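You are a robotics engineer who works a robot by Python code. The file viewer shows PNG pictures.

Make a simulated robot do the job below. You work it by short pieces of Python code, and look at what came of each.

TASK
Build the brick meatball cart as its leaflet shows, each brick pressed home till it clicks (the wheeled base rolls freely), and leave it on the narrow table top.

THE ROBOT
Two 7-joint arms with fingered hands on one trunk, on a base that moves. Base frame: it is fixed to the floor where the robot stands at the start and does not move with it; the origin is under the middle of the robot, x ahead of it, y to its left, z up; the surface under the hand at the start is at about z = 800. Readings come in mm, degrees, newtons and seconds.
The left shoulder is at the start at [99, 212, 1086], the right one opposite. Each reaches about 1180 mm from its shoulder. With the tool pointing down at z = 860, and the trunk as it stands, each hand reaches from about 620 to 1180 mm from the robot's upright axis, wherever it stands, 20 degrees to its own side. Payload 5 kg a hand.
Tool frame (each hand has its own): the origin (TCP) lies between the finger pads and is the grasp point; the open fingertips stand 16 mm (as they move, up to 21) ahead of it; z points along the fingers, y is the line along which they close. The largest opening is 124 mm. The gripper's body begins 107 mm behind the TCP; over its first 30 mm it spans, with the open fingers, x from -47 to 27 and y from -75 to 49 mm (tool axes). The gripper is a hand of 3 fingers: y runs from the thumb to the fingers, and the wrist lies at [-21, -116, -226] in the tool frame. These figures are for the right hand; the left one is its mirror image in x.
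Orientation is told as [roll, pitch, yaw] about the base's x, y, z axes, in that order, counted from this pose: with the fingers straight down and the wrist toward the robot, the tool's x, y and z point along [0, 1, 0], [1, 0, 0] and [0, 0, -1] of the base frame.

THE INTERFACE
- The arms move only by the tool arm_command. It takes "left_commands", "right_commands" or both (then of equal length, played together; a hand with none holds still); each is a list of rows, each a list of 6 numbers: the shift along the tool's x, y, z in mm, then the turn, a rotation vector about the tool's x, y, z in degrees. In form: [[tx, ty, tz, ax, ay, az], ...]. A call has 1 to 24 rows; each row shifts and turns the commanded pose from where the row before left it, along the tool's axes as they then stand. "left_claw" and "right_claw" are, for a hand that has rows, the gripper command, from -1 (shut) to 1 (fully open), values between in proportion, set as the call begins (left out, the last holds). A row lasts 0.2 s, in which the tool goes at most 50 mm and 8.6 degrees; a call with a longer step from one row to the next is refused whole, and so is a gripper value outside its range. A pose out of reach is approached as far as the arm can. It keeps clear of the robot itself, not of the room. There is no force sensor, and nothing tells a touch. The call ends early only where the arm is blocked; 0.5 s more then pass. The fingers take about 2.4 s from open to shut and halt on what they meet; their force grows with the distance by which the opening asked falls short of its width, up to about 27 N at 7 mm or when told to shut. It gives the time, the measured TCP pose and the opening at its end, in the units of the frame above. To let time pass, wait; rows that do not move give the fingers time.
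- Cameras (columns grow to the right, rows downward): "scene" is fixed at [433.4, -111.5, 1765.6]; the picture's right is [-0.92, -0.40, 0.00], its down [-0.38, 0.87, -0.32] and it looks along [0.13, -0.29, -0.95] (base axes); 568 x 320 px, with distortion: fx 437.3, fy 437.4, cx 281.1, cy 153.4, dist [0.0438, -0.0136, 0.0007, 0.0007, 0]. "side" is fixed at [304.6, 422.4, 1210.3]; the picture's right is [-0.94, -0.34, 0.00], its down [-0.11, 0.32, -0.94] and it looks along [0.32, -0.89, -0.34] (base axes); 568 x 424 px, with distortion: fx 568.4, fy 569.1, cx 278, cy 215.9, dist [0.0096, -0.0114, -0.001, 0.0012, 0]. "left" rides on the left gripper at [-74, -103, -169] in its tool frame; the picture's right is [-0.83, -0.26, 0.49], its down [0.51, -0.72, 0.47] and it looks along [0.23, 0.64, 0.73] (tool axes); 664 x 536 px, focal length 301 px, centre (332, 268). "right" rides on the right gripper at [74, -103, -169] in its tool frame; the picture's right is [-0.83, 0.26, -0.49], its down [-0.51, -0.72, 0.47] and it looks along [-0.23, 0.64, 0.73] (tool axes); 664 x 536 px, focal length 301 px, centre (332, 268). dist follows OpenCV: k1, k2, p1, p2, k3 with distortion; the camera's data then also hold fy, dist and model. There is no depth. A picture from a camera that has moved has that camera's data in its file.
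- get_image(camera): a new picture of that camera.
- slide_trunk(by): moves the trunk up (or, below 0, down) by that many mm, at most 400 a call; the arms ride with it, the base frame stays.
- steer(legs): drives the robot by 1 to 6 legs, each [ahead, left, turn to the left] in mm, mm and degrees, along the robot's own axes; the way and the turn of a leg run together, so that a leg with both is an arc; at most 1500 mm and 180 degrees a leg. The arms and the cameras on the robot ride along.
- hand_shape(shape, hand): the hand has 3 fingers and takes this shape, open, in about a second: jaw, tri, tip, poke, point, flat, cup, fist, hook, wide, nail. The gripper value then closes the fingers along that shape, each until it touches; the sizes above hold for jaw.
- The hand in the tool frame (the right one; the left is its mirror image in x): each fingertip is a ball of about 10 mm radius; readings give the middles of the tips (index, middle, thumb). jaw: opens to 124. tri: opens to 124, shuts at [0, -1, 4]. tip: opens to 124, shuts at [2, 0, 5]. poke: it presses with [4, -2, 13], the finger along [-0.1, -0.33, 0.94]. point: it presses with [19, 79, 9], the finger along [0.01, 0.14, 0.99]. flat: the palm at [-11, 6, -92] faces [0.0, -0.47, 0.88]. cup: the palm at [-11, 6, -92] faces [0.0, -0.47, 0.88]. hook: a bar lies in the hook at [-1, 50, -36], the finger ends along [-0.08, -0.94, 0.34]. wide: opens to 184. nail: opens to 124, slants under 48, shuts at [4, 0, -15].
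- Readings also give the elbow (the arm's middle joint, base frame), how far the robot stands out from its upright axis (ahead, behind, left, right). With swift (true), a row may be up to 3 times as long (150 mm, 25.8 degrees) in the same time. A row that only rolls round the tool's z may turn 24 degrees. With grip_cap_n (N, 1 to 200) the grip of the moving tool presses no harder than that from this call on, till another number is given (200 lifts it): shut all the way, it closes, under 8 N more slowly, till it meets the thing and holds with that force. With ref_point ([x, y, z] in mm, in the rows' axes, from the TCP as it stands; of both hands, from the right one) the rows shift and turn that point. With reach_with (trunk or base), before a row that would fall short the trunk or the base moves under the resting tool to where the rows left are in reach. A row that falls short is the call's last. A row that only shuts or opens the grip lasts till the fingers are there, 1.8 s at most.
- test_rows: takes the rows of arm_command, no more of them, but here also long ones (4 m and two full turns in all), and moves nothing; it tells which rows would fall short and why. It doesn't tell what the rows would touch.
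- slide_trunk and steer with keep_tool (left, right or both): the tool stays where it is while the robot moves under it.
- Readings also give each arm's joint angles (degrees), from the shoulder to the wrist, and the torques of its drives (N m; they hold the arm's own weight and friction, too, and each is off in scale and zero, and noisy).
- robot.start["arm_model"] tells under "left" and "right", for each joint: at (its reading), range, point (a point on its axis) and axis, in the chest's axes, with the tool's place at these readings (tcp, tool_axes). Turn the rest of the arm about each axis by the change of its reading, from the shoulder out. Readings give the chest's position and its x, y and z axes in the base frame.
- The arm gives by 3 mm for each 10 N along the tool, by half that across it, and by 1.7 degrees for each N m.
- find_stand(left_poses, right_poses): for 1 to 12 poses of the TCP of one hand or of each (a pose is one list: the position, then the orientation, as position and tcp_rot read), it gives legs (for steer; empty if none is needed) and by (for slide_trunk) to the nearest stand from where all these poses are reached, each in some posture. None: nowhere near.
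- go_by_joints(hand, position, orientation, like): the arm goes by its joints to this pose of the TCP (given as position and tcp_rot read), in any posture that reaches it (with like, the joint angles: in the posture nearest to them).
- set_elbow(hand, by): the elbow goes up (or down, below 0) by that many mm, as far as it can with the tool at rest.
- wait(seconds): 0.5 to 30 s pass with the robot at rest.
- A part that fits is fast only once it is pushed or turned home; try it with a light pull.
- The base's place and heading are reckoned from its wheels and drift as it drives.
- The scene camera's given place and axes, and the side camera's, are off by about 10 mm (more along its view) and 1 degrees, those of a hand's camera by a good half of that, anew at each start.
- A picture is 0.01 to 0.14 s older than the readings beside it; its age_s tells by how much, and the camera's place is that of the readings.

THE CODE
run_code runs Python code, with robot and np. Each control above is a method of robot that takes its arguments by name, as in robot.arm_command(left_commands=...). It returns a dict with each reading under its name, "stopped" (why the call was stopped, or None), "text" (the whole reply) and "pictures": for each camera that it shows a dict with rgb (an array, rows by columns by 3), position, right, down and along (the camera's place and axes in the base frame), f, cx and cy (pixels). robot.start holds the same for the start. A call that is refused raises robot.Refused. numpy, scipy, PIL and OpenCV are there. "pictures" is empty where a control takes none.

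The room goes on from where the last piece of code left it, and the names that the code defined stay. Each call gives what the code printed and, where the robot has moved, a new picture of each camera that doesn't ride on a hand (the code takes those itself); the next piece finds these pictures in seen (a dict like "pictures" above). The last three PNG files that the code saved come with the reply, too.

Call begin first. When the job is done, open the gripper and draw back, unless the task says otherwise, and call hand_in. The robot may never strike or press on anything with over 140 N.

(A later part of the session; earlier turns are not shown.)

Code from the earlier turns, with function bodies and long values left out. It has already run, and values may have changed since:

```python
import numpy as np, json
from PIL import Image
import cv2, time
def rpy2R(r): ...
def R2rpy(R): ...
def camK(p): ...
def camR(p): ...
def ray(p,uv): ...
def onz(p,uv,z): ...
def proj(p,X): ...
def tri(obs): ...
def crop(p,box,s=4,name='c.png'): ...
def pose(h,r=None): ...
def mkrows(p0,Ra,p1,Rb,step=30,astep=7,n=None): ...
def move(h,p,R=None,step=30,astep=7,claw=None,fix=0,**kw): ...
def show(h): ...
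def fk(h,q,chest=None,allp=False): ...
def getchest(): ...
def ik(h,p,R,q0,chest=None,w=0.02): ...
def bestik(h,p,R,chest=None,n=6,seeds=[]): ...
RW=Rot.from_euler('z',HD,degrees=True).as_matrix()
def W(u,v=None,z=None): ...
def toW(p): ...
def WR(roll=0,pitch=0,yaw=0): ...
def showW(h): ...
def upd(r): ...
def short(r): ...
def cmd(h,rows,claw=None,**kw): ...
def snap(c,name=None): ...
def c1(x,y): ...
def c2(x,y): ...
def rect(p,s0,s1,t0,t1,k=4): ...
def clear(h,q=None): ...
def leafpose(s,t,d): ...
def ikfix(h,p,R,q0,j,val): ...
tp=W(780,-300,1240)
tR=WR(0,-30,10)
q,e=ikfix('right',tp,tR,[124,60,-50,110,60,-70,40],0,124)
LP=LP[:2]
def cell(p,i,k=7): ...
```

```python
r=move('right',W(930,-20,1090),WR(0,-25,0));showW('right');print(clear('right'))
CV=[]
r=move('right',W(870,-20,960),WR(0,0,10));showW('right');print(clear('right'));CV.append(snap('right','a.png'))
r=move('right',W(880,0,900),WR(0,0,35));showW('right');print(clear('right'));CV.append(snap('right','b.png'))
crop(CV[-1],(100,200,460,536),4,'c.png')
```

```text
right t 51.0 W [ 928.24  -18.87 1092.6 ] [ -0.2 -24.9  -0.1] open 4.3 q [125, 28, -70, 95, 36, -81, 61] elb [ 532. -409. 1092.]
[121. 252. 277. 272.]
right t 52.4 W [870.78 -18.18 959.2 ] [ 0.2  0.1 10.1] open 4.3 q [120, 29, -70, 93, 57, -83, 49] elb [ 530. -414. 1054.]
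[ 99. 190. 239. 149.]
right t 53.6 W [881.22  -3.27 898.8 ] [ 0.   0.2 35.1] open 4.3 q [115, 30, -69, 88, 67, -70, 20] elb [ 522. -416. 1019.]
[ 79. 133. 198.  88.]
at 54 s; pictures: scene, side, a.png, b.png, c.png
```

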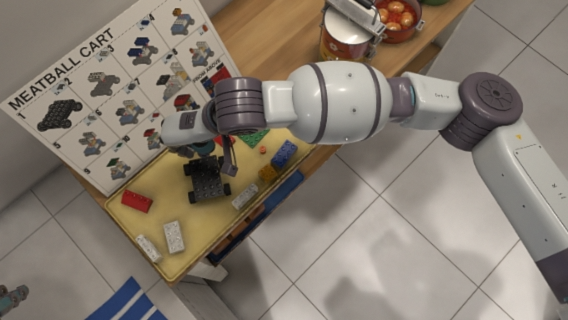

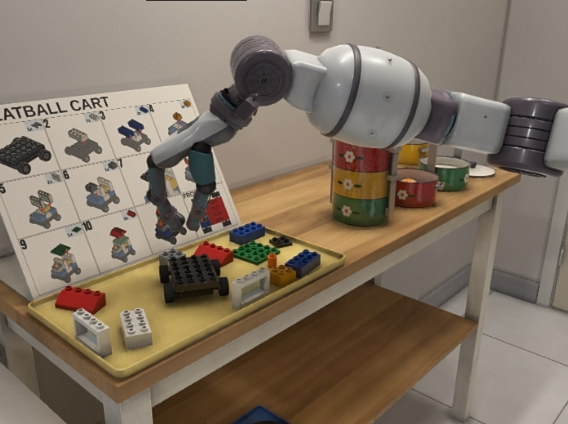

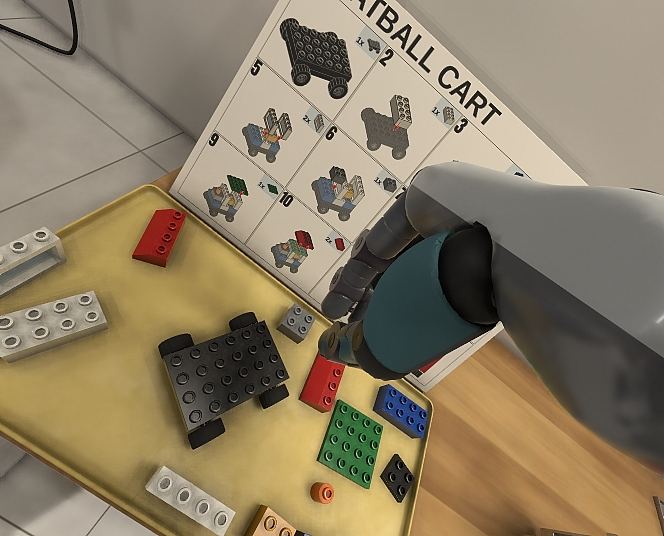

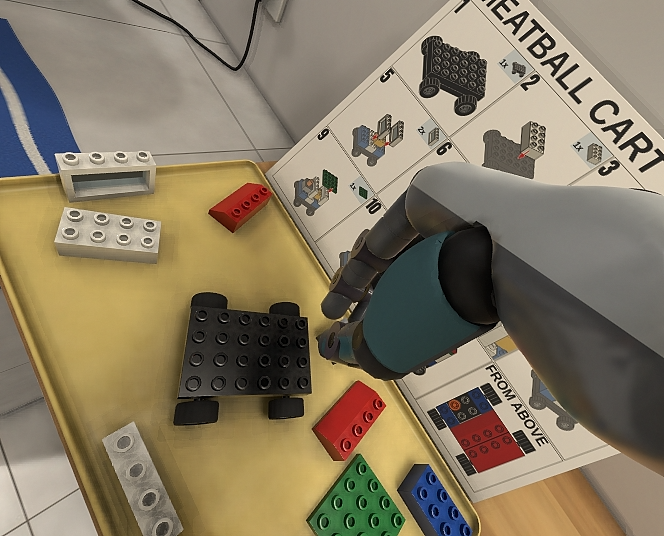

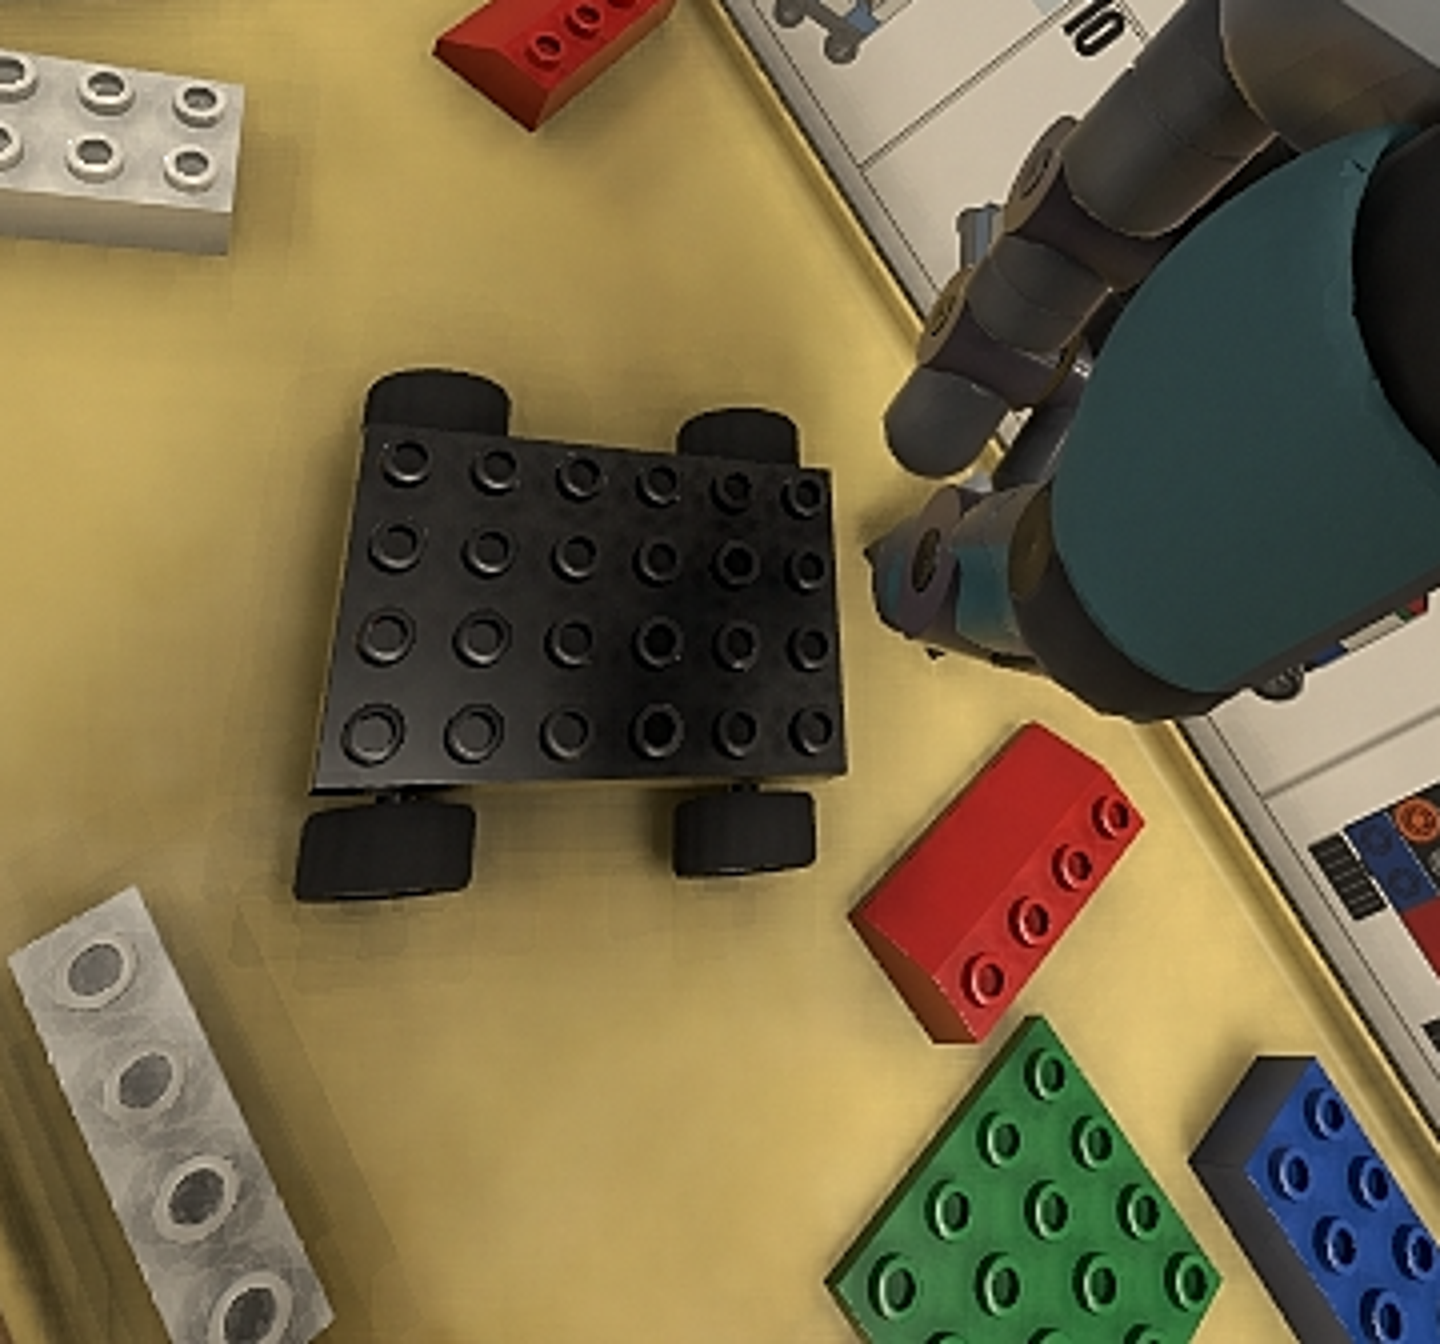

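```python
import pickle
views=[((880,60,900),(0,0,55)),((850,130,900),(0,0,30)),((820,60,910),(0,-20,10)),((830,-60,900),(0,0,-15)),((840,-130,900),(0,0,0)),((800,-90,910),(15,-15,-10)),((860,-40,930),(-15,10,15))]
for p,o in views:
    r=move('right',W(*p),WR(*o));showW('right');print(clear('right'));upd(robot.wait(seconds=0.5));CV.append(snap('right'))
    if short(r) or clear('right').min()<30:break
def sheet(ps,name='a.png',nc=3,s=0.75):
    ims=[cv2.resize(p['rgb'] if isinstance(p,dict) else p,None,fx=s,fy=s,interpolation=cv2.INTER_AREA) for p in ps]
    while len(ims)%nc: ims.append(ims[0]*0)
    Image.fromarray(np.vstack([np.hstack(ims[i:i+nc]) for i in range(0,len(ims),nc)])).save(name)
sheet(CV)
```

```text
right t 54.6 W [880.26  59.68 899.4 ] [-0.2  0.2 55.1] open 4.3 q [115, 23, -68, 79, 78, -68, -3] elb [ 542. -366. 1017.]
[ 90. 125. 235.  88.]
right t 56.3 W [848.83 129.78 899.8 ] [ 0.   0.  29.7] open 4.3 q [117, 18, -73, 87, 58, -74, 37] elb [ 556. -329. 1026.]
[128. 138. 340.  88.]
right t 58.2 W [820.91  58.16 910.2 ] [  0.2 -20.2  10. ] open 4.3 q [112, 29, -75, 110, 28, -79, 68] elb [ 521. -413.  995.]
[143. 153. 321.  95.]
right t 60.1 W [830.99 -57.69 898.2 ] [  0.1   0.2 -14.9] open 4.3 q [113, 31, -69, 101, 45, -98, 74] elb [ 516. -427. 1007.]
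[117. 154. 219.  89.]
right t 61.6 W [ 841.25 -130.61  902.2 ] [-0.  -0.2  0.1] open 4.3 q [112, 41, -66, 102, 51, -85, 56] elb [ 473. -497. 1008.]
[ 86. 165. 140.  94.]
right t 63.4 W [800.55 -89.79 909.9 ] [ 15.  -14.9 -10.2] open 4.3 q [104, 45, -64, 119, 33, -80, 80] elb [ 438. -524.  966.]
[152. 999. 172.  93.]
right t 65.8 W [856.23 -37.75 929.4 ] [-15.   10.3  15. ] open 4.3 q [121, 25, -73, 88, 57, -94, 36] elb [ 540. -382. 1060.]
[105. 178. 261. 114.]
at 66 s; pictures: scene, side, a.png
```

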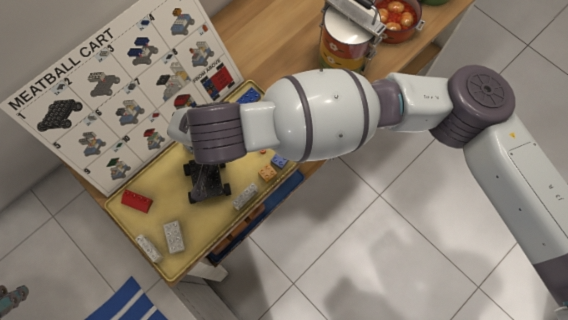

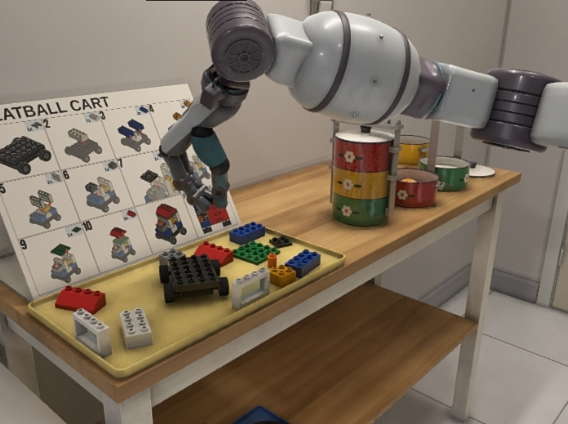

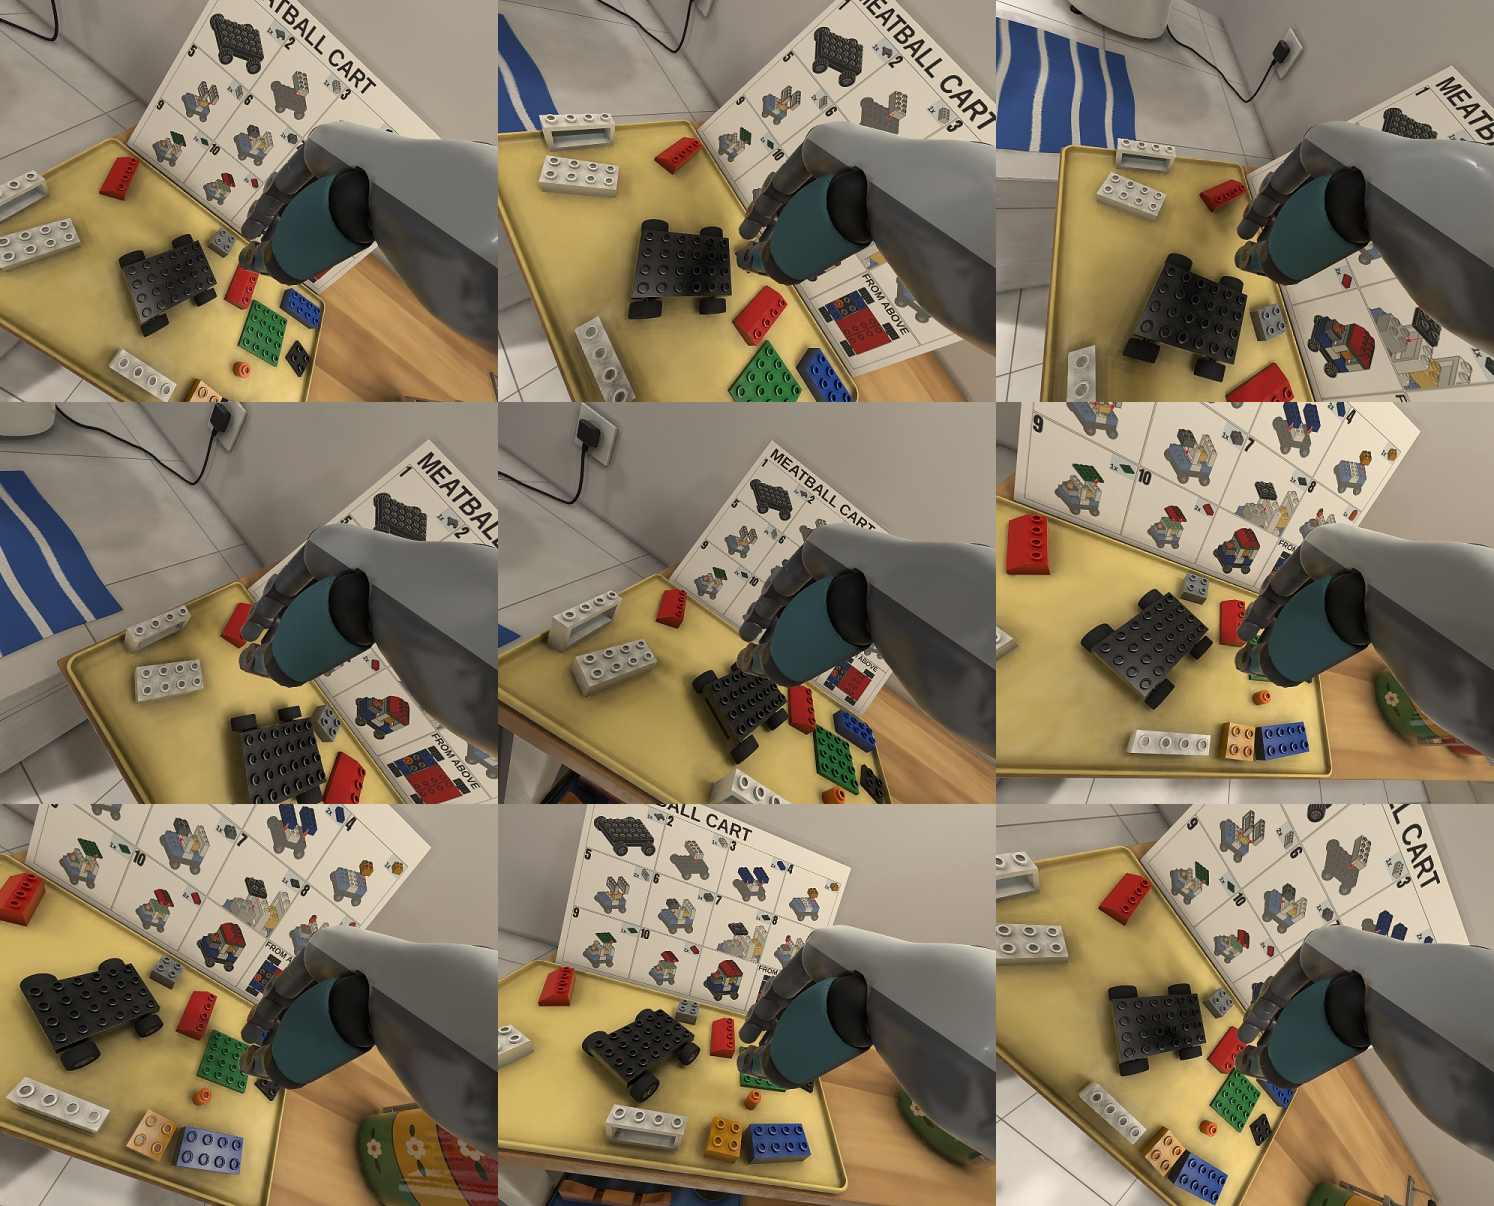

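```python
def ortho(p,z,u0=720,u1=990,v0=-240,v1=240,k=3,cam=None):
    Vv,Uu=np.meshgrid(np.arange(v1,v0,-1/k),np.arange(u1,u0,-1/k))
    Xw=W(np.c_[Uu.ravel(),Vv.ravel(),np.full(Uu.size,z)])
    o,Rc=(p['position'],camR(p)) if cam is None else cam
    c=(Xw-o)@Rc;uv=c[:,:2]/np.maximum(c[:,2:],1)*p['f']+[p['cx'],p['cy']]
    im=cv2.remap(p['rgb'],uv[:,0].reshape(Uu.shape).astype('f4'),uv[:,1].reshape(Uu.shape).astype('f4'),cv2.INTER_CUBIC)
    for u in range(int(np.ceil(u0/50))*50,int(u1),50):
        y=int((u1-u)*k);cv2.line(im,(0,y),(im.shape[1],y),(0,255,255),1);cv2.putText(im,str(u),(2,y-2),0,0.5,(255,0,255),1)
    for v in range(int(np.ceil(v0/50))*50,int(v1),50):
        x=int((v1-v)*k);cv2.line(im,(x,0),(x,im.shape[0]),(0,255,255),1);cv2.putText(im,str(v),(x+2,12),0,0.5,(255,0,255),1)
    return im
Image.fromarray(ortho(CV[6],823)).save('a.png');Image.fromarray(ortho(CV[1],823)).save('b.png');Image.fromarray(ortho(CV[8],823)).save('c.png')
```

```text
at 66 s; pictures: a.png, b.png, c.png
```

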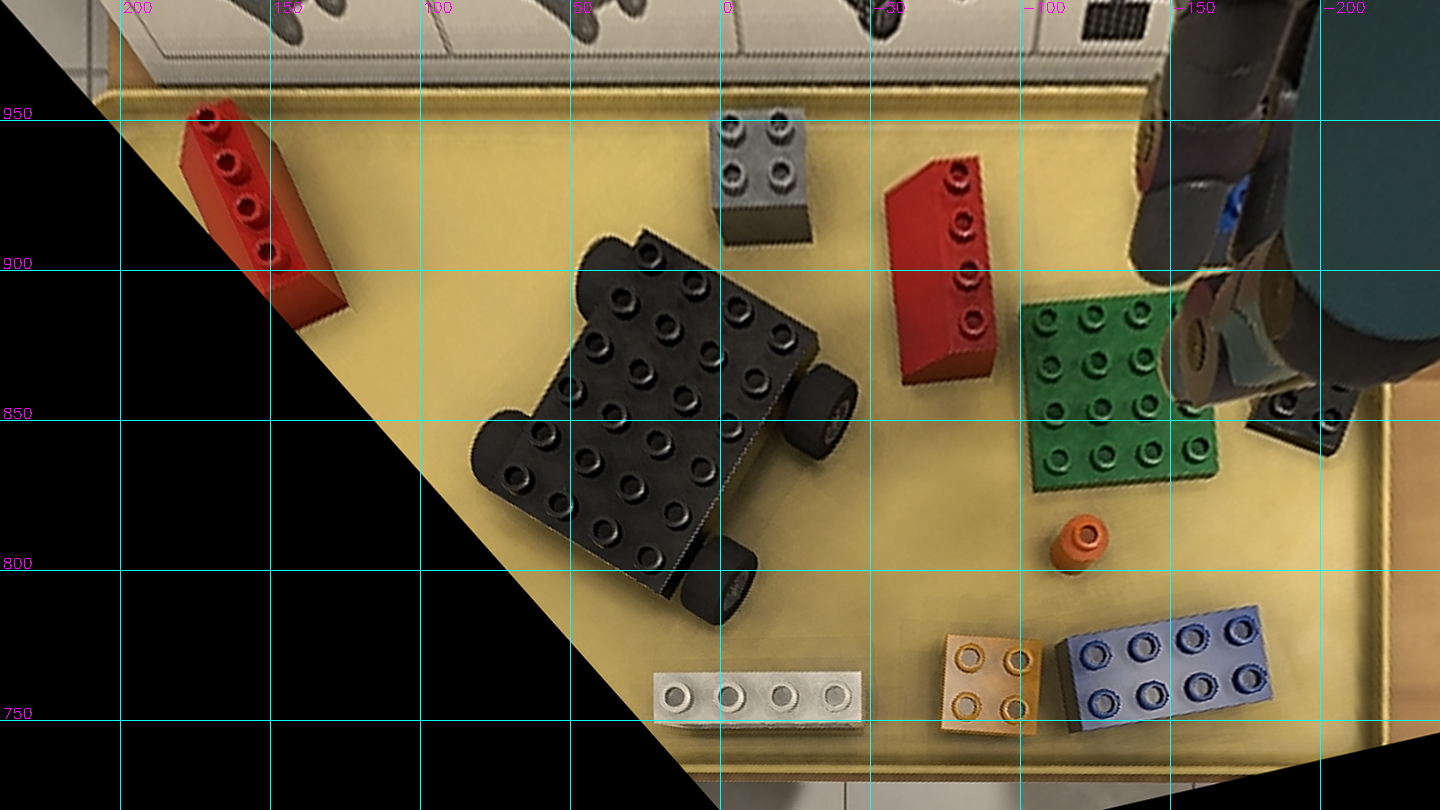

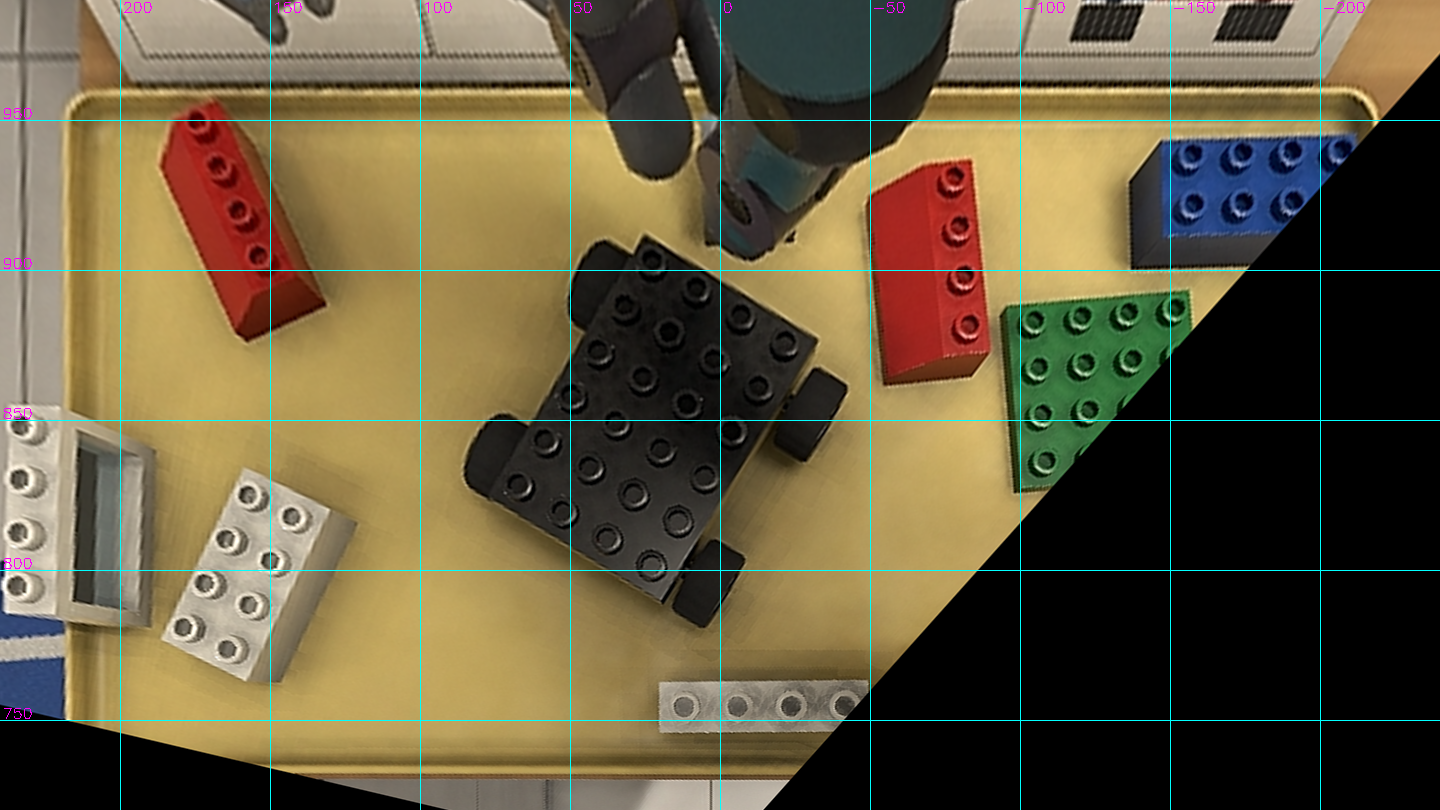

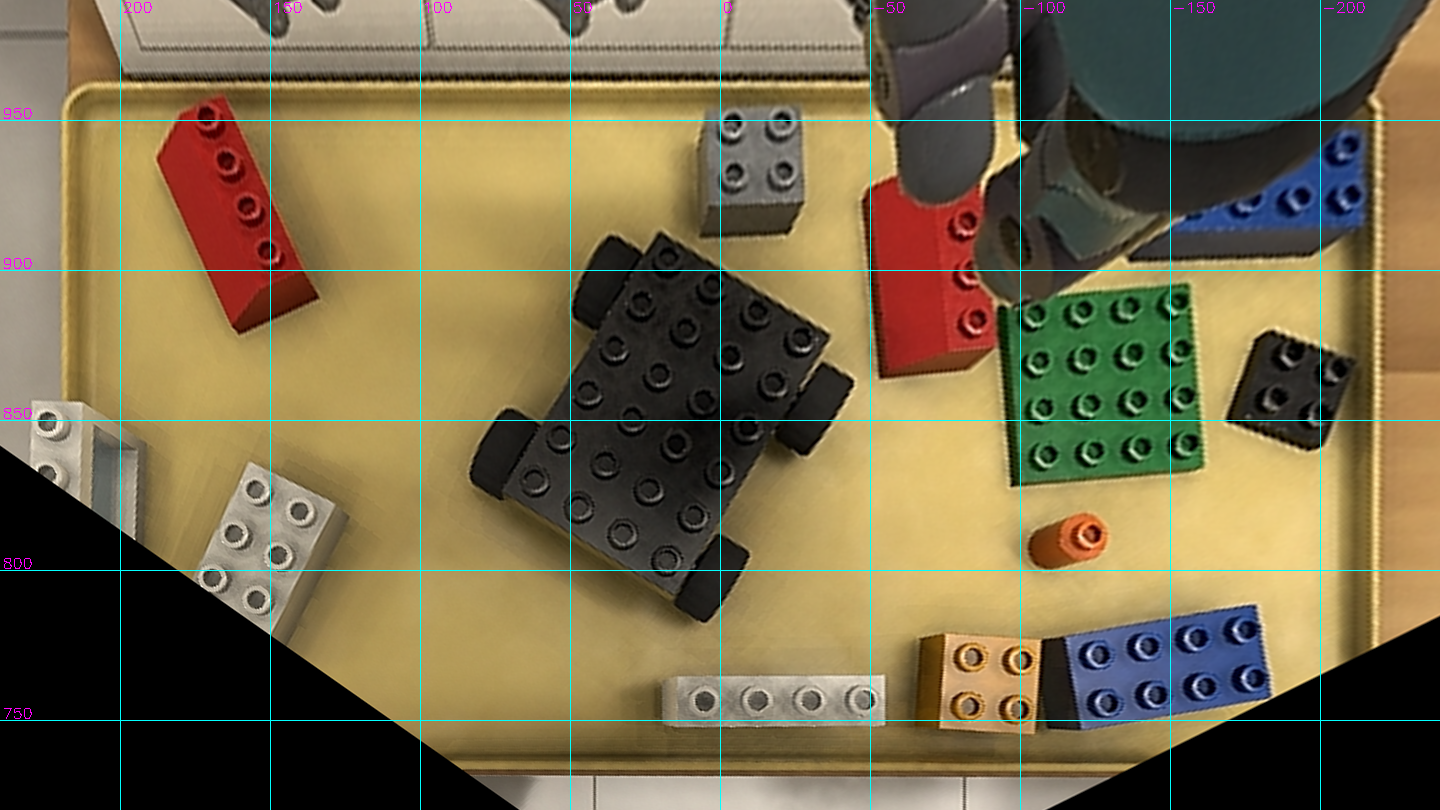

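```python
src=r'''
import numpy as np, cv2
from scipy.spatial.transform import Rotation as Rot
from scipy.spatial import ConvexHull
from scipy.ndimage import map_coordinates, gaussian_filter
from scipy.optimize import least_squares
from PIL import Image
DIM=dict(H=19.2,P=6.4,gap=0.2,sr=4.7,si=3.0,sh=4.5,lip=3.2,orr=7.8,baseH=30.,baseT=9.6)
def Rz(a): return Rot.from_euler('z',a,degrees=True).as_matrix()
def prism(poly,x0,x1):
    # poly in (y,z), extruded along x
    V=[(x,y,z) for x in(x0,x1) for y,z in poly];n=len(poly)
    E=[(i,(i+1)%n) for i in range(n)]+[(n+i,n+(i+1)%n) for i in range(n)]+[(i,i+n) for i in range(n)]
    return np.array(V,float),E
def cylV(c,r,h,n=12,axis='z'):
    a=np.arange(n)*2*np.pi/n
    if axis=='z':V=[(c[0]+r*np.cos(t),c[1]+r*np.sin(t),c[2]+z) for z in(0,h) for t in a]
    else:V=[(c[0]+r*np.cos(t),c[1]+z,c[2]+r*np.sin(t)) for z in(-h/2,h/2) for t in a]
    return np.array(V)
def hull(V): return np.unique(ConvexHull(V).equations.round(6),axis=0)
_C={}
def model(kind,D=None):
    D=D or DIM;key=(kind,tuple(D.values()))
    if key in _C:return _C[key]
    g=D['gap']/2;H=D['H'];occ=[];pts=[];tan=[];typ=[]
    def edge(a,b,n,t=0):
        a=np.array(a,float);b=np.array(b,float);d=b-a;L=np.linalg.norm(d)
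        m=min(1.5/L,0.3)
        for s in np.linspace(m,1-m,n):pts.append(a+d*s);tan.append(d/L);typ.append(t)
    def circ(c,r,n,t):
        for a in np.arange(n)*2*np.pi/n:pts.append(np.array(c)+[r*np.cos(a),r*np.sin(a),0]);tan.append([-np.sin(a),np.cos(a),0]);typ.append(t)
    def solid(V,E,V0,botskip=False):
        occ.append(V)
        for i,j in E: edge(V[i],V[j],max(2,int(np.linalg.norm(V0[i]-V0[j])/2.5)),3 if abs(V0[i][2]-V0[:,2].min())+abs(V0[j][2]-V0[:,2].min())<1e-6 else 0)
    def build(D):
        g=D['gap']/2;H=D['H']
        nx,ny,z0,h={'b24':(4,2,0,H),'b22':(2,2,0,H),'p44':(4,4,0,D['P']),'p22':(2,2,0,D['P']),'win':(4,1,0,2*H),'slope':(4,2,0,H),'base':(6,4,-D['baseT'],0),'round':(1,1,0,H)}[kind]
        a=nx*8-g;b=ny*8-g
        poly=[(-b,z0),(b,z0),(b,h),(-b,h)] if kind!='slope' else [(-b,0),(b,0),(b,D['lip']),(0,h),(-b,h)]
        return nx,ny,h,prism(poly,-a,a)
    nx,ny,h,(V,E)=build(D);V0=build(dict(H=19.2,P=6.4,gap=0.2,lip=3.2,baseT=9.6))[3][0]
    if kind=='round':
        occ.append(cylV((0,0,0),D['orr']-.1,H,16));circ((0,0,H),D['orr'],24,0);circ((0,0,0),D['orr'],24,3)
    else: solid(V,E,V0)
    studs=[]
    for i in range(nx):
        for j in range(ny if kind!='slope' else 1):
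            c=(i*16-nx*8+8,j*16-ny*8+8,h);studs.append(c)
            occ.append(cylV(c,D['sr'],D['sh'],8))
            circ((c[0],c[1],h+D['sh']),D['sr'],10,1);circ((c[0],c[1],h+D['sh']),D['si'],8,2)
    if kind=='base':
        for sx in(-1,1):
            for sy in(-1,1):occ.append(cylV((sx*33,sy*40,-16),14.5,13,14,'y'))
    m=dict(pts=np.array(pts),tan=np.array(tan,float),typ=np.array(typ),occV=occ,studs=np.array(studs,float),V=V,E=E)
    if len(_C)>300:_C.clear()
    _C[key]=m;return m
def occl(m):
    if 'occ' not in m:m['occ']=[hull(V) for V in m['occV']]
    return m['occ']
def blocked(X,cam,planes,eps=0.15):
    # X (n,3) local pts, cam local
    d=cam-X;f0=X@planes[:,:3].T+planes[:,3]+eps;dn=d@planes[:,:3].T
    with np.errstate(divide='ignore',invalid='ignore'):t=-f0/dn
    lo=np.where(dn<0,t,-np.inf).max(1);hi=np.where(dn>0,t,np.inf).min(1)
    return (np.maximum(lo,0)<np.minimum(hi,1))
def visible(X,cam,objs):
    v=np.ones(len(X),bool)
    for o in objs:
        Xl=(X-o['t'])@o['R'];cl=(cam-o['t'])@o['R']
        d=cl-Xl;s=np.clip(-(Xl*d).sum(1)/(d*d).sum(1),0,1);near=np.linalg.norm(Xl+d*s[:,None],axis=1)<75
        if not near.any():continue
        idx=np.where(near&v)[0]
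        if len(idx)==0:continue
        b=np.zeros(len(idx),bool)
        for pl in occl(model(o['kind'])):b|=blocked(Xl[idx],cl,pl)
        v[idx[b]]=False
    return v
def pj(cam,X,f=301.,c=(332.,268.)):
    q=(X-cam[0])@cam[1];return q[:,:2]/q[:,2:]*f+np.array(c)
def prep(p):
    if 'lin' not in p:
        im=p['rgb'].astype('f4');im=np.sqrt(im+10)*16*1.3
        p['lin']=gaussian_filter(im,(0.6,0.6,0))
    return p['lin']
def search(p,uv,n,Rad,thr=4.,sig=None):
    im=prep(p);s=np.arange(-Rad-1,Rad+1.01,0.25)
    xy=uv[:,None,:]+n[:,None,:]*s[None,:,None];t=np.c_[-n[:,1],n[:,0]]
    val=0
    for k in(-0.8,0,0.8):
        q=xy+k*t[:,None,:]
        val=val+np.stack([map_coordinates(im[...,c],[q[...,1],q[...,0]],order=1,mode='nearest') for c in range(3)],-1)/3
    g=np.linalg.norm(val[:,4:]-val[:,:-4],axis=-1);s=s[2:-2]
    g=gaussian_filter(g,(0,1.0))
    pk=np.zeros_like(g,bool);pk[:,1:-1]=(g[:,1:-1]>=g[:,:-2])&(g[:,1:-1]>=g[:,2:])
    sc=np.where(pk,np.minimum(g,40)**0.7*np.exp(-s**2/(2*(sig or Rad*0.7)**2)),0)
    i=np.clip(sc.argmax(1),1,len(s)-2);r=np.arange(len(i))
    a,b,c=g[r,i-1],g[r,i],g[r,i+1];den=np.minimum(a-2*b+c,-1e-6)
    off=s[i]+0.25*np.clip(0.5*(a-c)/den,-1,1)
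    return off,np.where((sc.max(1)>0)&(b>thr),np.minimum(b/20,1),0)
def meas(p,cam,o,objs,Rad,mask=None,types=(0,3),tw=(1,.4,.4,.6)):
    m=model(o['kind']);X=m['pts']@o['R'].T+o['t'];T=m['tan']@o['R'].T
    z=(X-cam[0])@cam[1][:,2];uv=pj(cam,X)
    ok=(z>30)&(uv[:,0]>3)&(uv[:,0]<660)&(uv[:,1]>3)&(uv[:,1]<532)&np.isin(m['typ'],types)
    if mask is not None:ok[ok]&=~mask[uv[ok,1].round().astype(int),uv[ok,0].round().astype(int)]
    if ok.sum()==0:return None
    ok[ok]&=visible(X[ok],cam[0],objs)
    idx=np.where(ok)[0]
    if len(idx)<3:return None
    d=pj(cam,X[idx]+T[idx]*0.2)-uv[idx];d/=np.linalg.norm(d,axis=1)[:,None]+1e-9;n=np.c_[-d[:,1],d[:,0]]
    off,w=search(p,uv[idx],n,Rad);w=w*np.array(tw)[m['typ'][idx]];k=w>0
    if k.sum()<3:return None
    return dict(idx=idx[k],n=n[k],uv=(uv[idx]+n*off[:,None])[k],w=w[k],off=off[k])
def resid(cam,o,M,D=None):
    X=model(o['kind'],D)['pts'][M['idx']]@o['R'].T+o['t']
    return ((pj(cam,X)-M['uv'])*M['n']).sum(1)
def overlay(p,cam,objs,box=None,s=4,occ=None,mask=None,pad=25,col=(0,255,255),gam=0.75):
    allp=[]
    for o in objs:
        m=model(o['kind']);X=m['pts']@o['R'].T+o['t'];X=X[visible(X,cam[0],occ or objs)&((X-cam[0])@cam[1][:,2]>30)]
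        allp.append(pj(cam,X))
    uv=np.vstack(allp)
    if box is None:box=(max(0,int(uv[:,0].min()-pad)),max(0,int(uv[:,1].min()-pad)),min(664,int(uv[:,0].max()+pad)),min(536,int(uv[:,1].max()+pad)))
    im=(255*(p['rgb'][box[1]:box[3],box[0]:box[2]]/255.)**gam).astype('u1')
    im=cv2.resize(im,None,fx=s,fy=s,interpolation=cv2.INTER_CUBIC)
    for x,y in uv:
        if mask is not None and 0<=x<663 and 0<=y<535 and mask[int(round(y)),int(round(x))]:continue
        cv2.circle(im,(int(((x-box[0]+.5)*s-.5)*16),int(((y-box[1]+.5)*s-.5)*16)),20,col,-1,cv2.LINE_AA,4)
    return im
'''
open('vis.py','w').write(src);exec(src)
def mk(kind,u,v,z,yaw): return dict(kind=kind,t=np.array([u,v,z],float),R=Rz(yaw))
ZT=804.
OB=dict(base=mk('base',844.6,20.6,836,-30.3),white=mk('b24',798.3,158.3,ZT,-26),win1=mk('win',815,212,ZT,0),win2=mk('win',755.5,-15.7,ZT,90),
 yellow=mk('b22',762,-90.3,ZT,-3),blue2=mk('b24',767.3,-150,ZT,98),blue1=mk('b24',928.7,-180.5,ZT,92),grey=mk('b22',937.7,-12.3,ZT,1),
 red2=mk('slope',904.9,-73.3,ZT,6),red1=mk('slope',922.4,168.3,ZT,24),green=mk('p44',867.7,-135.5,ZT,5),black=mk('p22',865.6,-201,ZT,-20),orange=mk('round',811,-122,ZT,0))
HE={'right':np.zeros(6),'left':np.zeros(6)}
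def camW(p,he=None):
    he=HE[p['hand']] if he is None else he
    Rc=RW.T@camR(p);U,_,Vt=np.linalg.svd(Rc);Rc=U@Vt
    return toW(p['position'])+Rc@he[:3],Rc@Rot.from_rotvec(np.radians(he[3:])).as_matrix()
# hand mask for the shut jaw
mk_=np.zeros((536,664),'u1');cv2.fillPoly(mk_,[np.array([(664,184),(545,178),(450,156),(410,168),(372,218),(328,272),(315,305),(326,322),(312,340),(318,362),(375,385),(412,382),(495,335),(550,405),(664,485)])],1);MSHUT=mk_>0
Image.fromarray(overlay(CV[6],camW(CV[6]),list(OB.values()),box=(0,60,420,536),s=3,mask=MSHUT)).save('a.png')
Image.fromarray(overlay(CV[0],camW(CV[0]),list(OB.values()),box=(0,160,450,536),s=3,mask=MSHUT)).save('b.png')
```

```text
at 66 s; pictures: a.png, b.png
```

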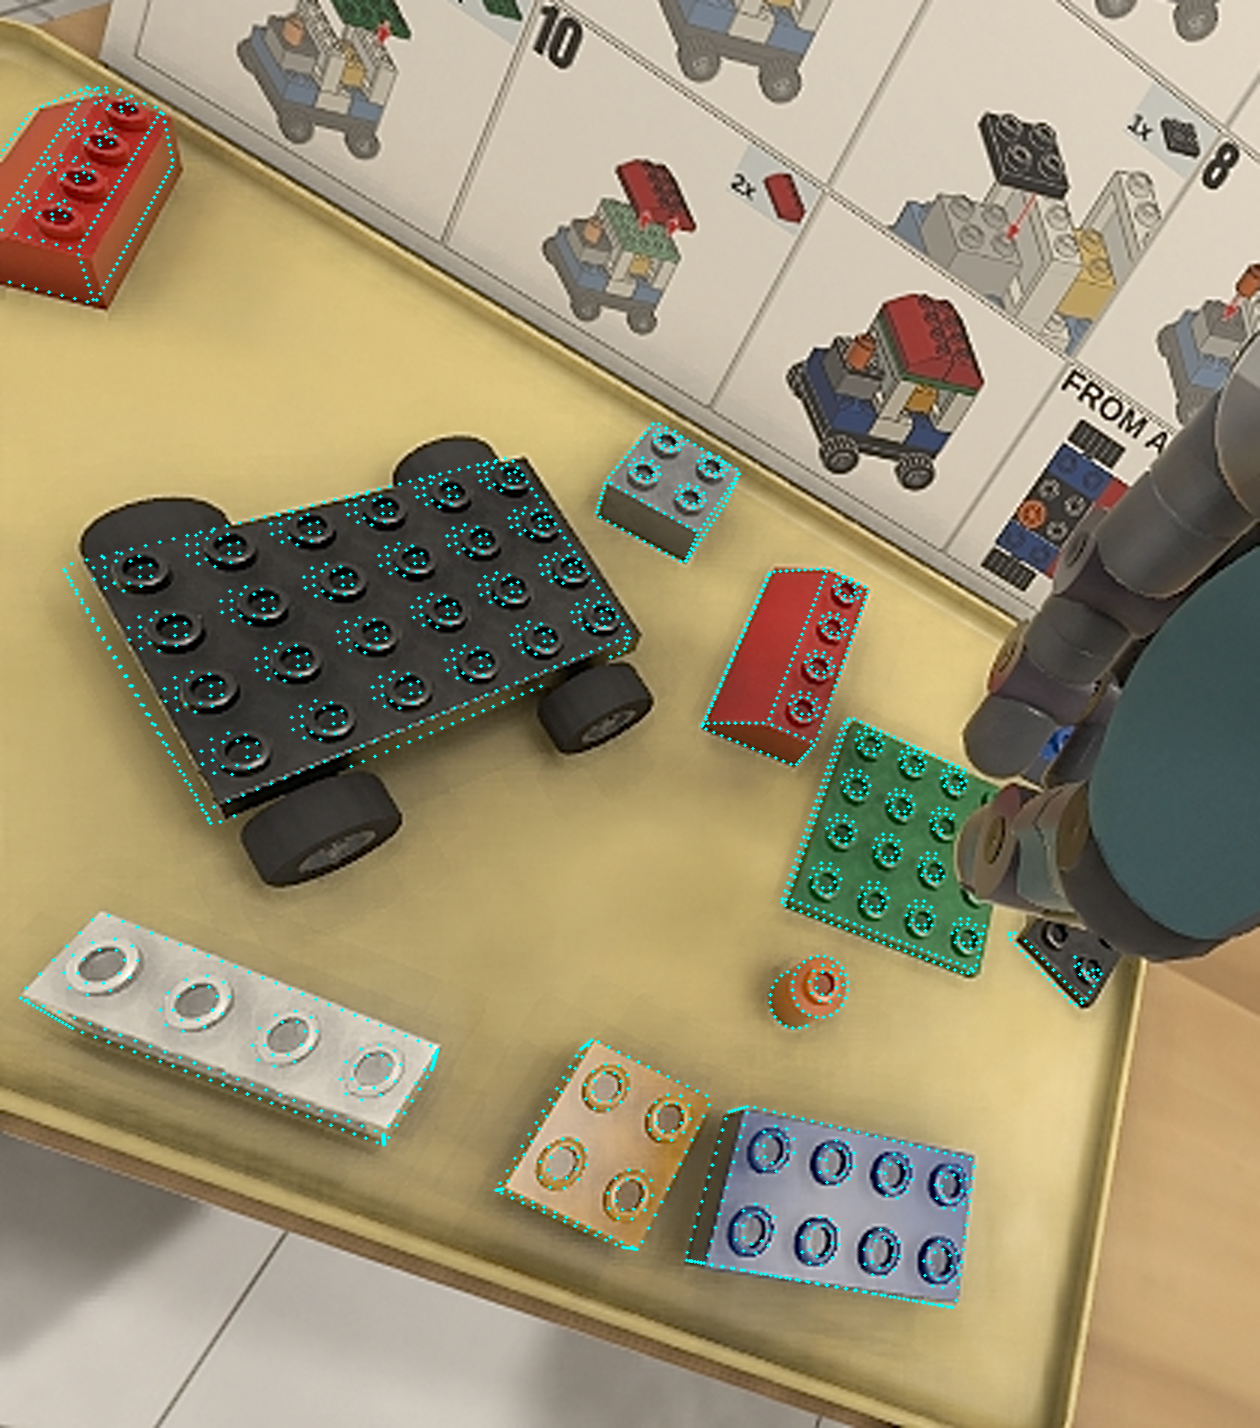

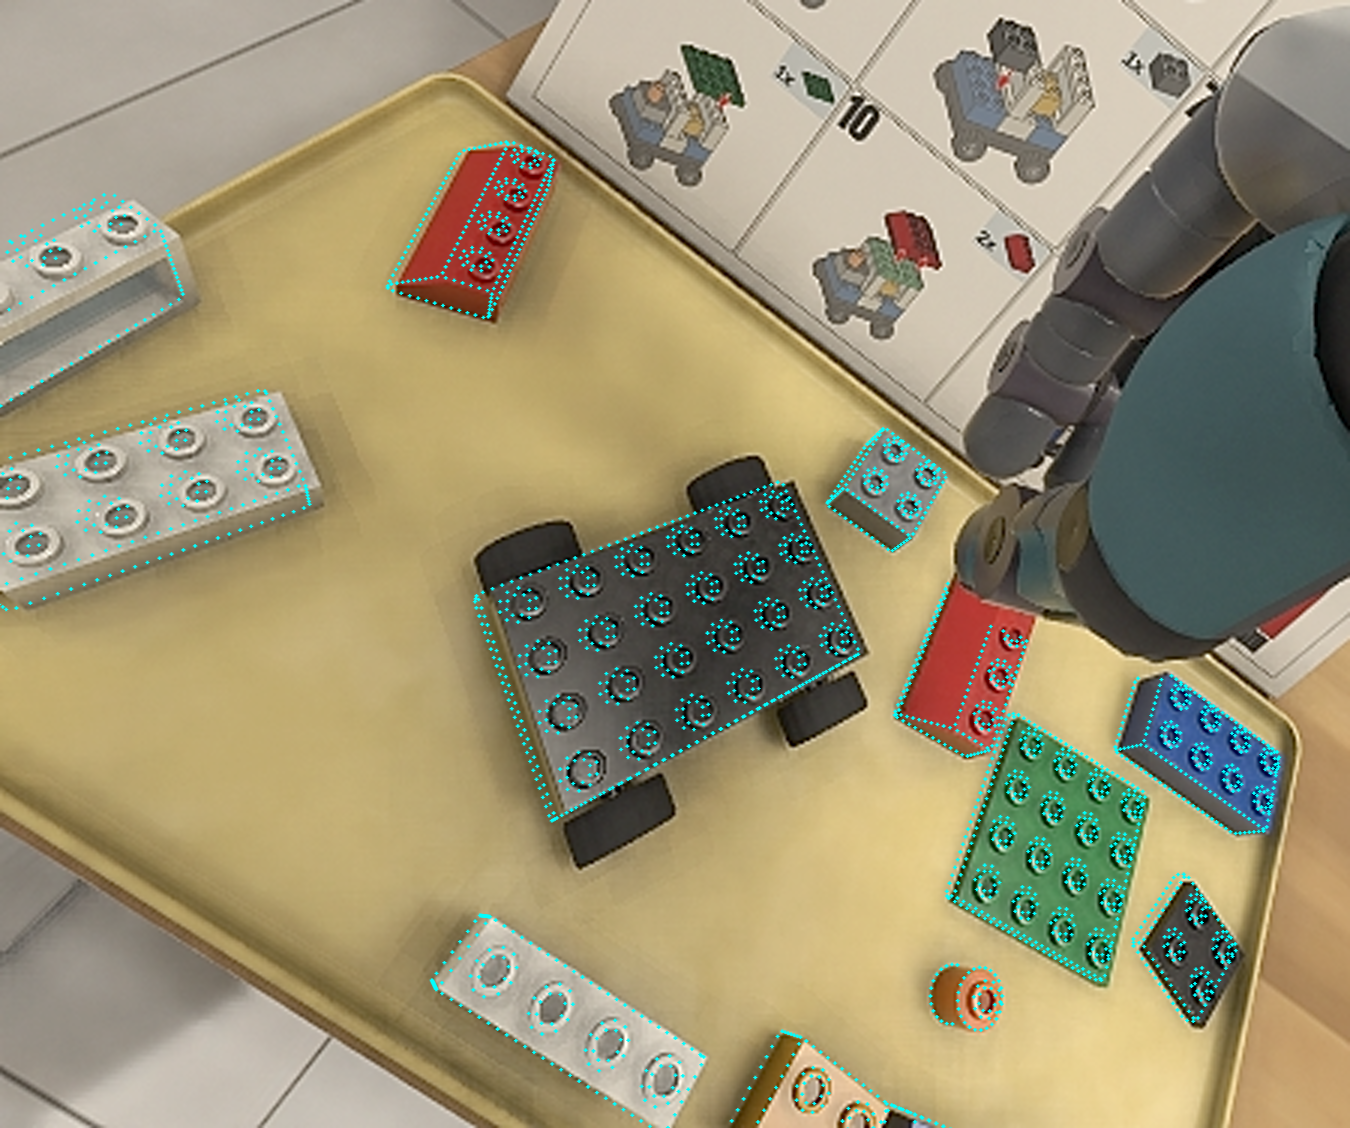

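```python
def yawof(R): return np.degrees(np.arctan2(R[1,0],R[0,0]))
def gn(fun,x0,eps,prior,iters=2,c=0.5):
    # robust Gauss-Newton; fun returns (res,w); prior: (mean,sigma)
    x=x0.copy()
    for it in range(iters):
        r,w=fun(x);J=np.stack([(fun(x+np.eye(len(x))[i]*eps)[0]-r)/eps for i in range(len(x))],1)
        dx=np.zeros(len(x))
        for k in range(6):
            rr=r+J@dx;ww=w/(1+(rr/c)**2)/c**2
            A=J.T@(J*ww[:,None])+np.diag(1/prior[1]**2);b=J.T@(ww*r)+(x-prior[0])/prior[1]**2
            dx=-np.linalg.solve(A,b)
        x=x+dx
    return x,A,r+J@dx
def addcam(cam,d): return cam[0]+d[:3],Rot.from_rotvec(np.radians(d[3:])).as_matrix()@cam[1]
def bundle(views,OB,sched,masks,dimkeys=(),sv=(0.4,0.12),free=None,hands=('right',),zsig=20):
    names=[n for n in OB if free is None or n in free]
    for p in views:p.setdefault('dv',np.zeros(6))
    for Rad,types,c in sched:
        objs=list(OB.values());Ms=[]
        for i,p in enumerate(views):
            cam=addcam(camW(p),p['dv'])
            for n in OB:
                M=meas(p,cam,OB[n],objs,Rad,masks[i],types)
                if M is not None:Ms.append((i,n,M))
        wts=np.concatenate([M['w'] for _,_,M in Ms])*0.25
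        no=len(names);nh=6*len(hands)
        x0=np.r_[np.concatenate([HE[h] for h in hands]),0,0,np.zeros(3*no),[DIM[k] for k in dimkeys],np.concatenate([p['dv'] for p in views])]
        a=nh+2+3*no;b=a+len(dimkeys)
        def unpack(x):
            ob={}
            for n,o in OB.items():
                if n in names:
                    j=names.index(n);d=x[nh+2+3*j:nh+5+3*j]
                    ob[n]=dict(kind=o['kind'],t=o['t']+[d[0],d[1],x[nh+1] if n=='base' else x[nh]],R=Rz(d[2])@o['R'])
                else:ob[n]=o
            D=dict(DIM);D.update(zip(dimkeys,x[a:b]))
            return ob,D
        def fun(x):
            ob,D=unpack(x)
            cams=[addcam(camW(p,x[6*hands.index(p['hand']):][:6] if p['hand'] in hands else None),x[b+6*i:b+6*i+6]) for i,p in enumerate(views)]
            return np.concatenate([resid(cams[i],ob[n],M,D) for i,n,M in Ms]),wts
        pm=x0.copy();pm[:nh]=0;pm[b:]=0
        ps=np.r_[([6]*3+[.8]*3)*len(hands),zsig,zsig,[20,20,5]*no,[2]*len(dimkeys),([sv[0]]*3+[sv[1]]*3)*len(views)].astype(float)
        x,A,res=gn(fun,x0,0.01,(pm,ps),1,c)
        ob,D=unpack(x);OB.update(ob);DIM.update(D)
        for k,h in enumerate(hands):HE[h]=x[6*k:6*k+6]
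        for i,p in enumerate(views):p['dv']=x[b+6*i:b+6*i+6]
        print(Rad,len(res),'med',np.median(abs(res)).round(3),'HE',x[:nh],'z',OB['white']['t'][2].round(2),OB['base']['t'][2].round(2))
    print('sd',np.sqrt(np.diag(np.linalg.inv(A)))[:nh+2])
def listob():
    for n,o in OB.items():print(n,o['t'],round(yawof(o['R']),2))
OB['base']['t']+=[2.5,-3,0];OB['white']['t']+=[2,-3,0];OB['win1']['t']+=[2,-3,0];OB['red1']['t']+=[0,-3,0];OB['black']['t']+=[-1,-2,0]
t0=time.time()
bundle(CV,OB,[(7,(0,3),2),(6,(0,3),1.5),(4,(0,3),1),(3,(0,3),.7),(2,(0,3),.5)],[MSHUT]*9)
listob();print(time.time()-t0);print(np.array([p['dv'] for p in CV]))
```

```text
7 9169 med 0.464 HE [ 0.37  2.76 -2.45  0.01 -0.19  0.04] z 805.35 837.52
6 9200 med 0.278 HE [ 0.66  2.83 -2.91 -0.03 -0.3   0.06] z 806.17 838.11
4 9154 med 0.231 HE [ 0.76  2.7  -3.09 -0.02 -0.34  0.03] z 806.3 838.29
3 9139 med 0.205 HE [ 0.82  2.65 -3.15 -0.01 -0.36  0.02] z 806.31 838.36
2 9086 med 0.188 HE [ 0.87  2.67 -3.3  -0.01 -0.36  0.03] z 806.36 838.45
sd [0.55 0.6  0.77 0.08 0.08 0.1  0.9  0.9 ]
base [842.12  18.21 838.45] -31.03
white [795.23 154.74 806.36] -26.05
win1 [811.52 207.71 806.36] -1.59
win2 [751.52 -16.49 806.36] 90.48
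yellow [757.52 -90.97 806.36] -3.43
blue2 [ 763.08 -149.91  806.36] 99.84
blue1 [ 923.82 -180.72  806.36] 91.97
grey [932.26 -12.62 806.36] 2.29
red2 [899.33 -73.44 806.36] 5.79
red1 [917.12 165.3  806.36] 24.53
green [ 862.18 -136.98  806.36] 4.84
black [ 860.45 -203.2   806.36] -20.32
orange [ 806.19 -121.69  806.36] 0.0
8.361696481704712
[[ 0.03  0.35  0.09 -0.04 -0.04  0.05]
 [ 0.33 -0.41  0.08 -0.01 -0.04 -0.06]
 [ 0.39  0.16  0.28  0.06 -0.1   0.02]
 [-0.15 -0.11 -0.52  0.02  0.11  0.06]
 [-0.33  0.71  0.45  0.1  -0.04  0.01]
 [ 0.28  0.42 -0.55  0.06 -0.03 -0.08]
 [ 0.06 -0.55  0.56  0.02 -0.01  0.03]
 [-0.45 -0.01  0.34  0.    0.08 -0.04]
 [-0.16 -0.57 -0.74 -0.1   0.08  0.05]]
at 66 s; pictures: none, as the robot has not moved
```

```python
bundle(CV,OB,[(2,(0,1,2,3),.5)]*4,[MSHUT]*9,dimkeys=('H','P','gap','sr','si','sh','lip','orr','baseT'))
print(DIM);listob();print(np.array([p['dv'] for p in CV]))
def camF(p): return addcam(camW(p),p.get('dv',np.zeros(6)))
Image.fromarray(overlay(CV[6],camF(CV[6]),list(OB.values()),box=(0,180,420,520),s=4,mask=MSHUT)).save('a.png')
Image.fromarray(overlay(CV[4],camF(CV[4]),list(OB.values()),box=(50,220,480,536),s=4,mask=MSHUT)).save('b.png')
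```

```text
2 18856 med 0.187 HE [ 0.11  3.51 -2.4   0.04 -0.31  0.09] z 806.77 838.24
2 19003 med 0.18 HE [-0.    3.63 -2.39  0.07 -0.31  0.11] z 806.75 838.21
2 19013 med 0.183 HE [ 0.01  3.62 -2.35  0.07 -0.31  0.11] z 806.72 838.18
2 19013 med 0.184 HE [ 0.01  3.62 -2.36  0.07 -0.31  0.11] z 806.71 838.18
sd [0.51 0.57 0.73 0.08 0.08 0.09 0.87 0.85]
{'H': np.float64(18.91376479315259), 'P': np.float64(5.796430218605831), 'gap': np.float64(0.5050272215698426), 'sr': np.float64(4.481525477732302), 'si': np.float64(2.8981486678027646), 'sh': np.float64(4.137623987963166), 'lip': np.float64(6.742489280965434), 'orr': np.float64(7.700167675883263), 'baseH': 30.0, 'baseT': np.float64(9.859194638887583)}
base [841.82  18.36 838.18] -31.1
white [795.14 154.27 806.71] -26.09
win1 [811.48 207.06 806.71] -1.58
win2 [751.54 -16.07 806.71] 90.47
yellow [757.45 -90.02 806.71] -3.52
blue2 [ 762.98 -148.62  806.71] 99.82
blue1 [ 922.67 -179.38  806.71] 91.83
grey [931.29 -12.3  806.71] 2.27
red2 [898.31 -72.95 806.71] 5.89
red1 [916.27 164.4  806.71] 24.43
green [ 861.58 -136.01  806.71] 4.78
black [ 859.85 -201.87  806.71] -20.22
orange [ 805.83 -120.61  806.71] 0.01
[[-0.04  0.23  0.01 -0.02 -0.01  0.05]
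 [ 0.34 -0.37  0.2   0.   -0.04 -0.06]
 [ 0.34  0.24  0.32  0.06 -0.13  0.03]
 [-0.11 -0.33 -0.58 -0.05  0.05  0.03]
 [-0.33  0.58  0.54  0.06 -0.07 -0.03]
 [ 0.26  0.28 -0.38  0.11 -0.01 -0.06]
 [ 0.09 -0.18  0.41  0.05  0.    0.02]
 [-0.39  0.06  0.24  0.    0.08 -0.01]
 [-0.17 -0.51 -0.76 -0.06  0.08  0.05]]
at 66 s; pictures: a.png, b.png
```

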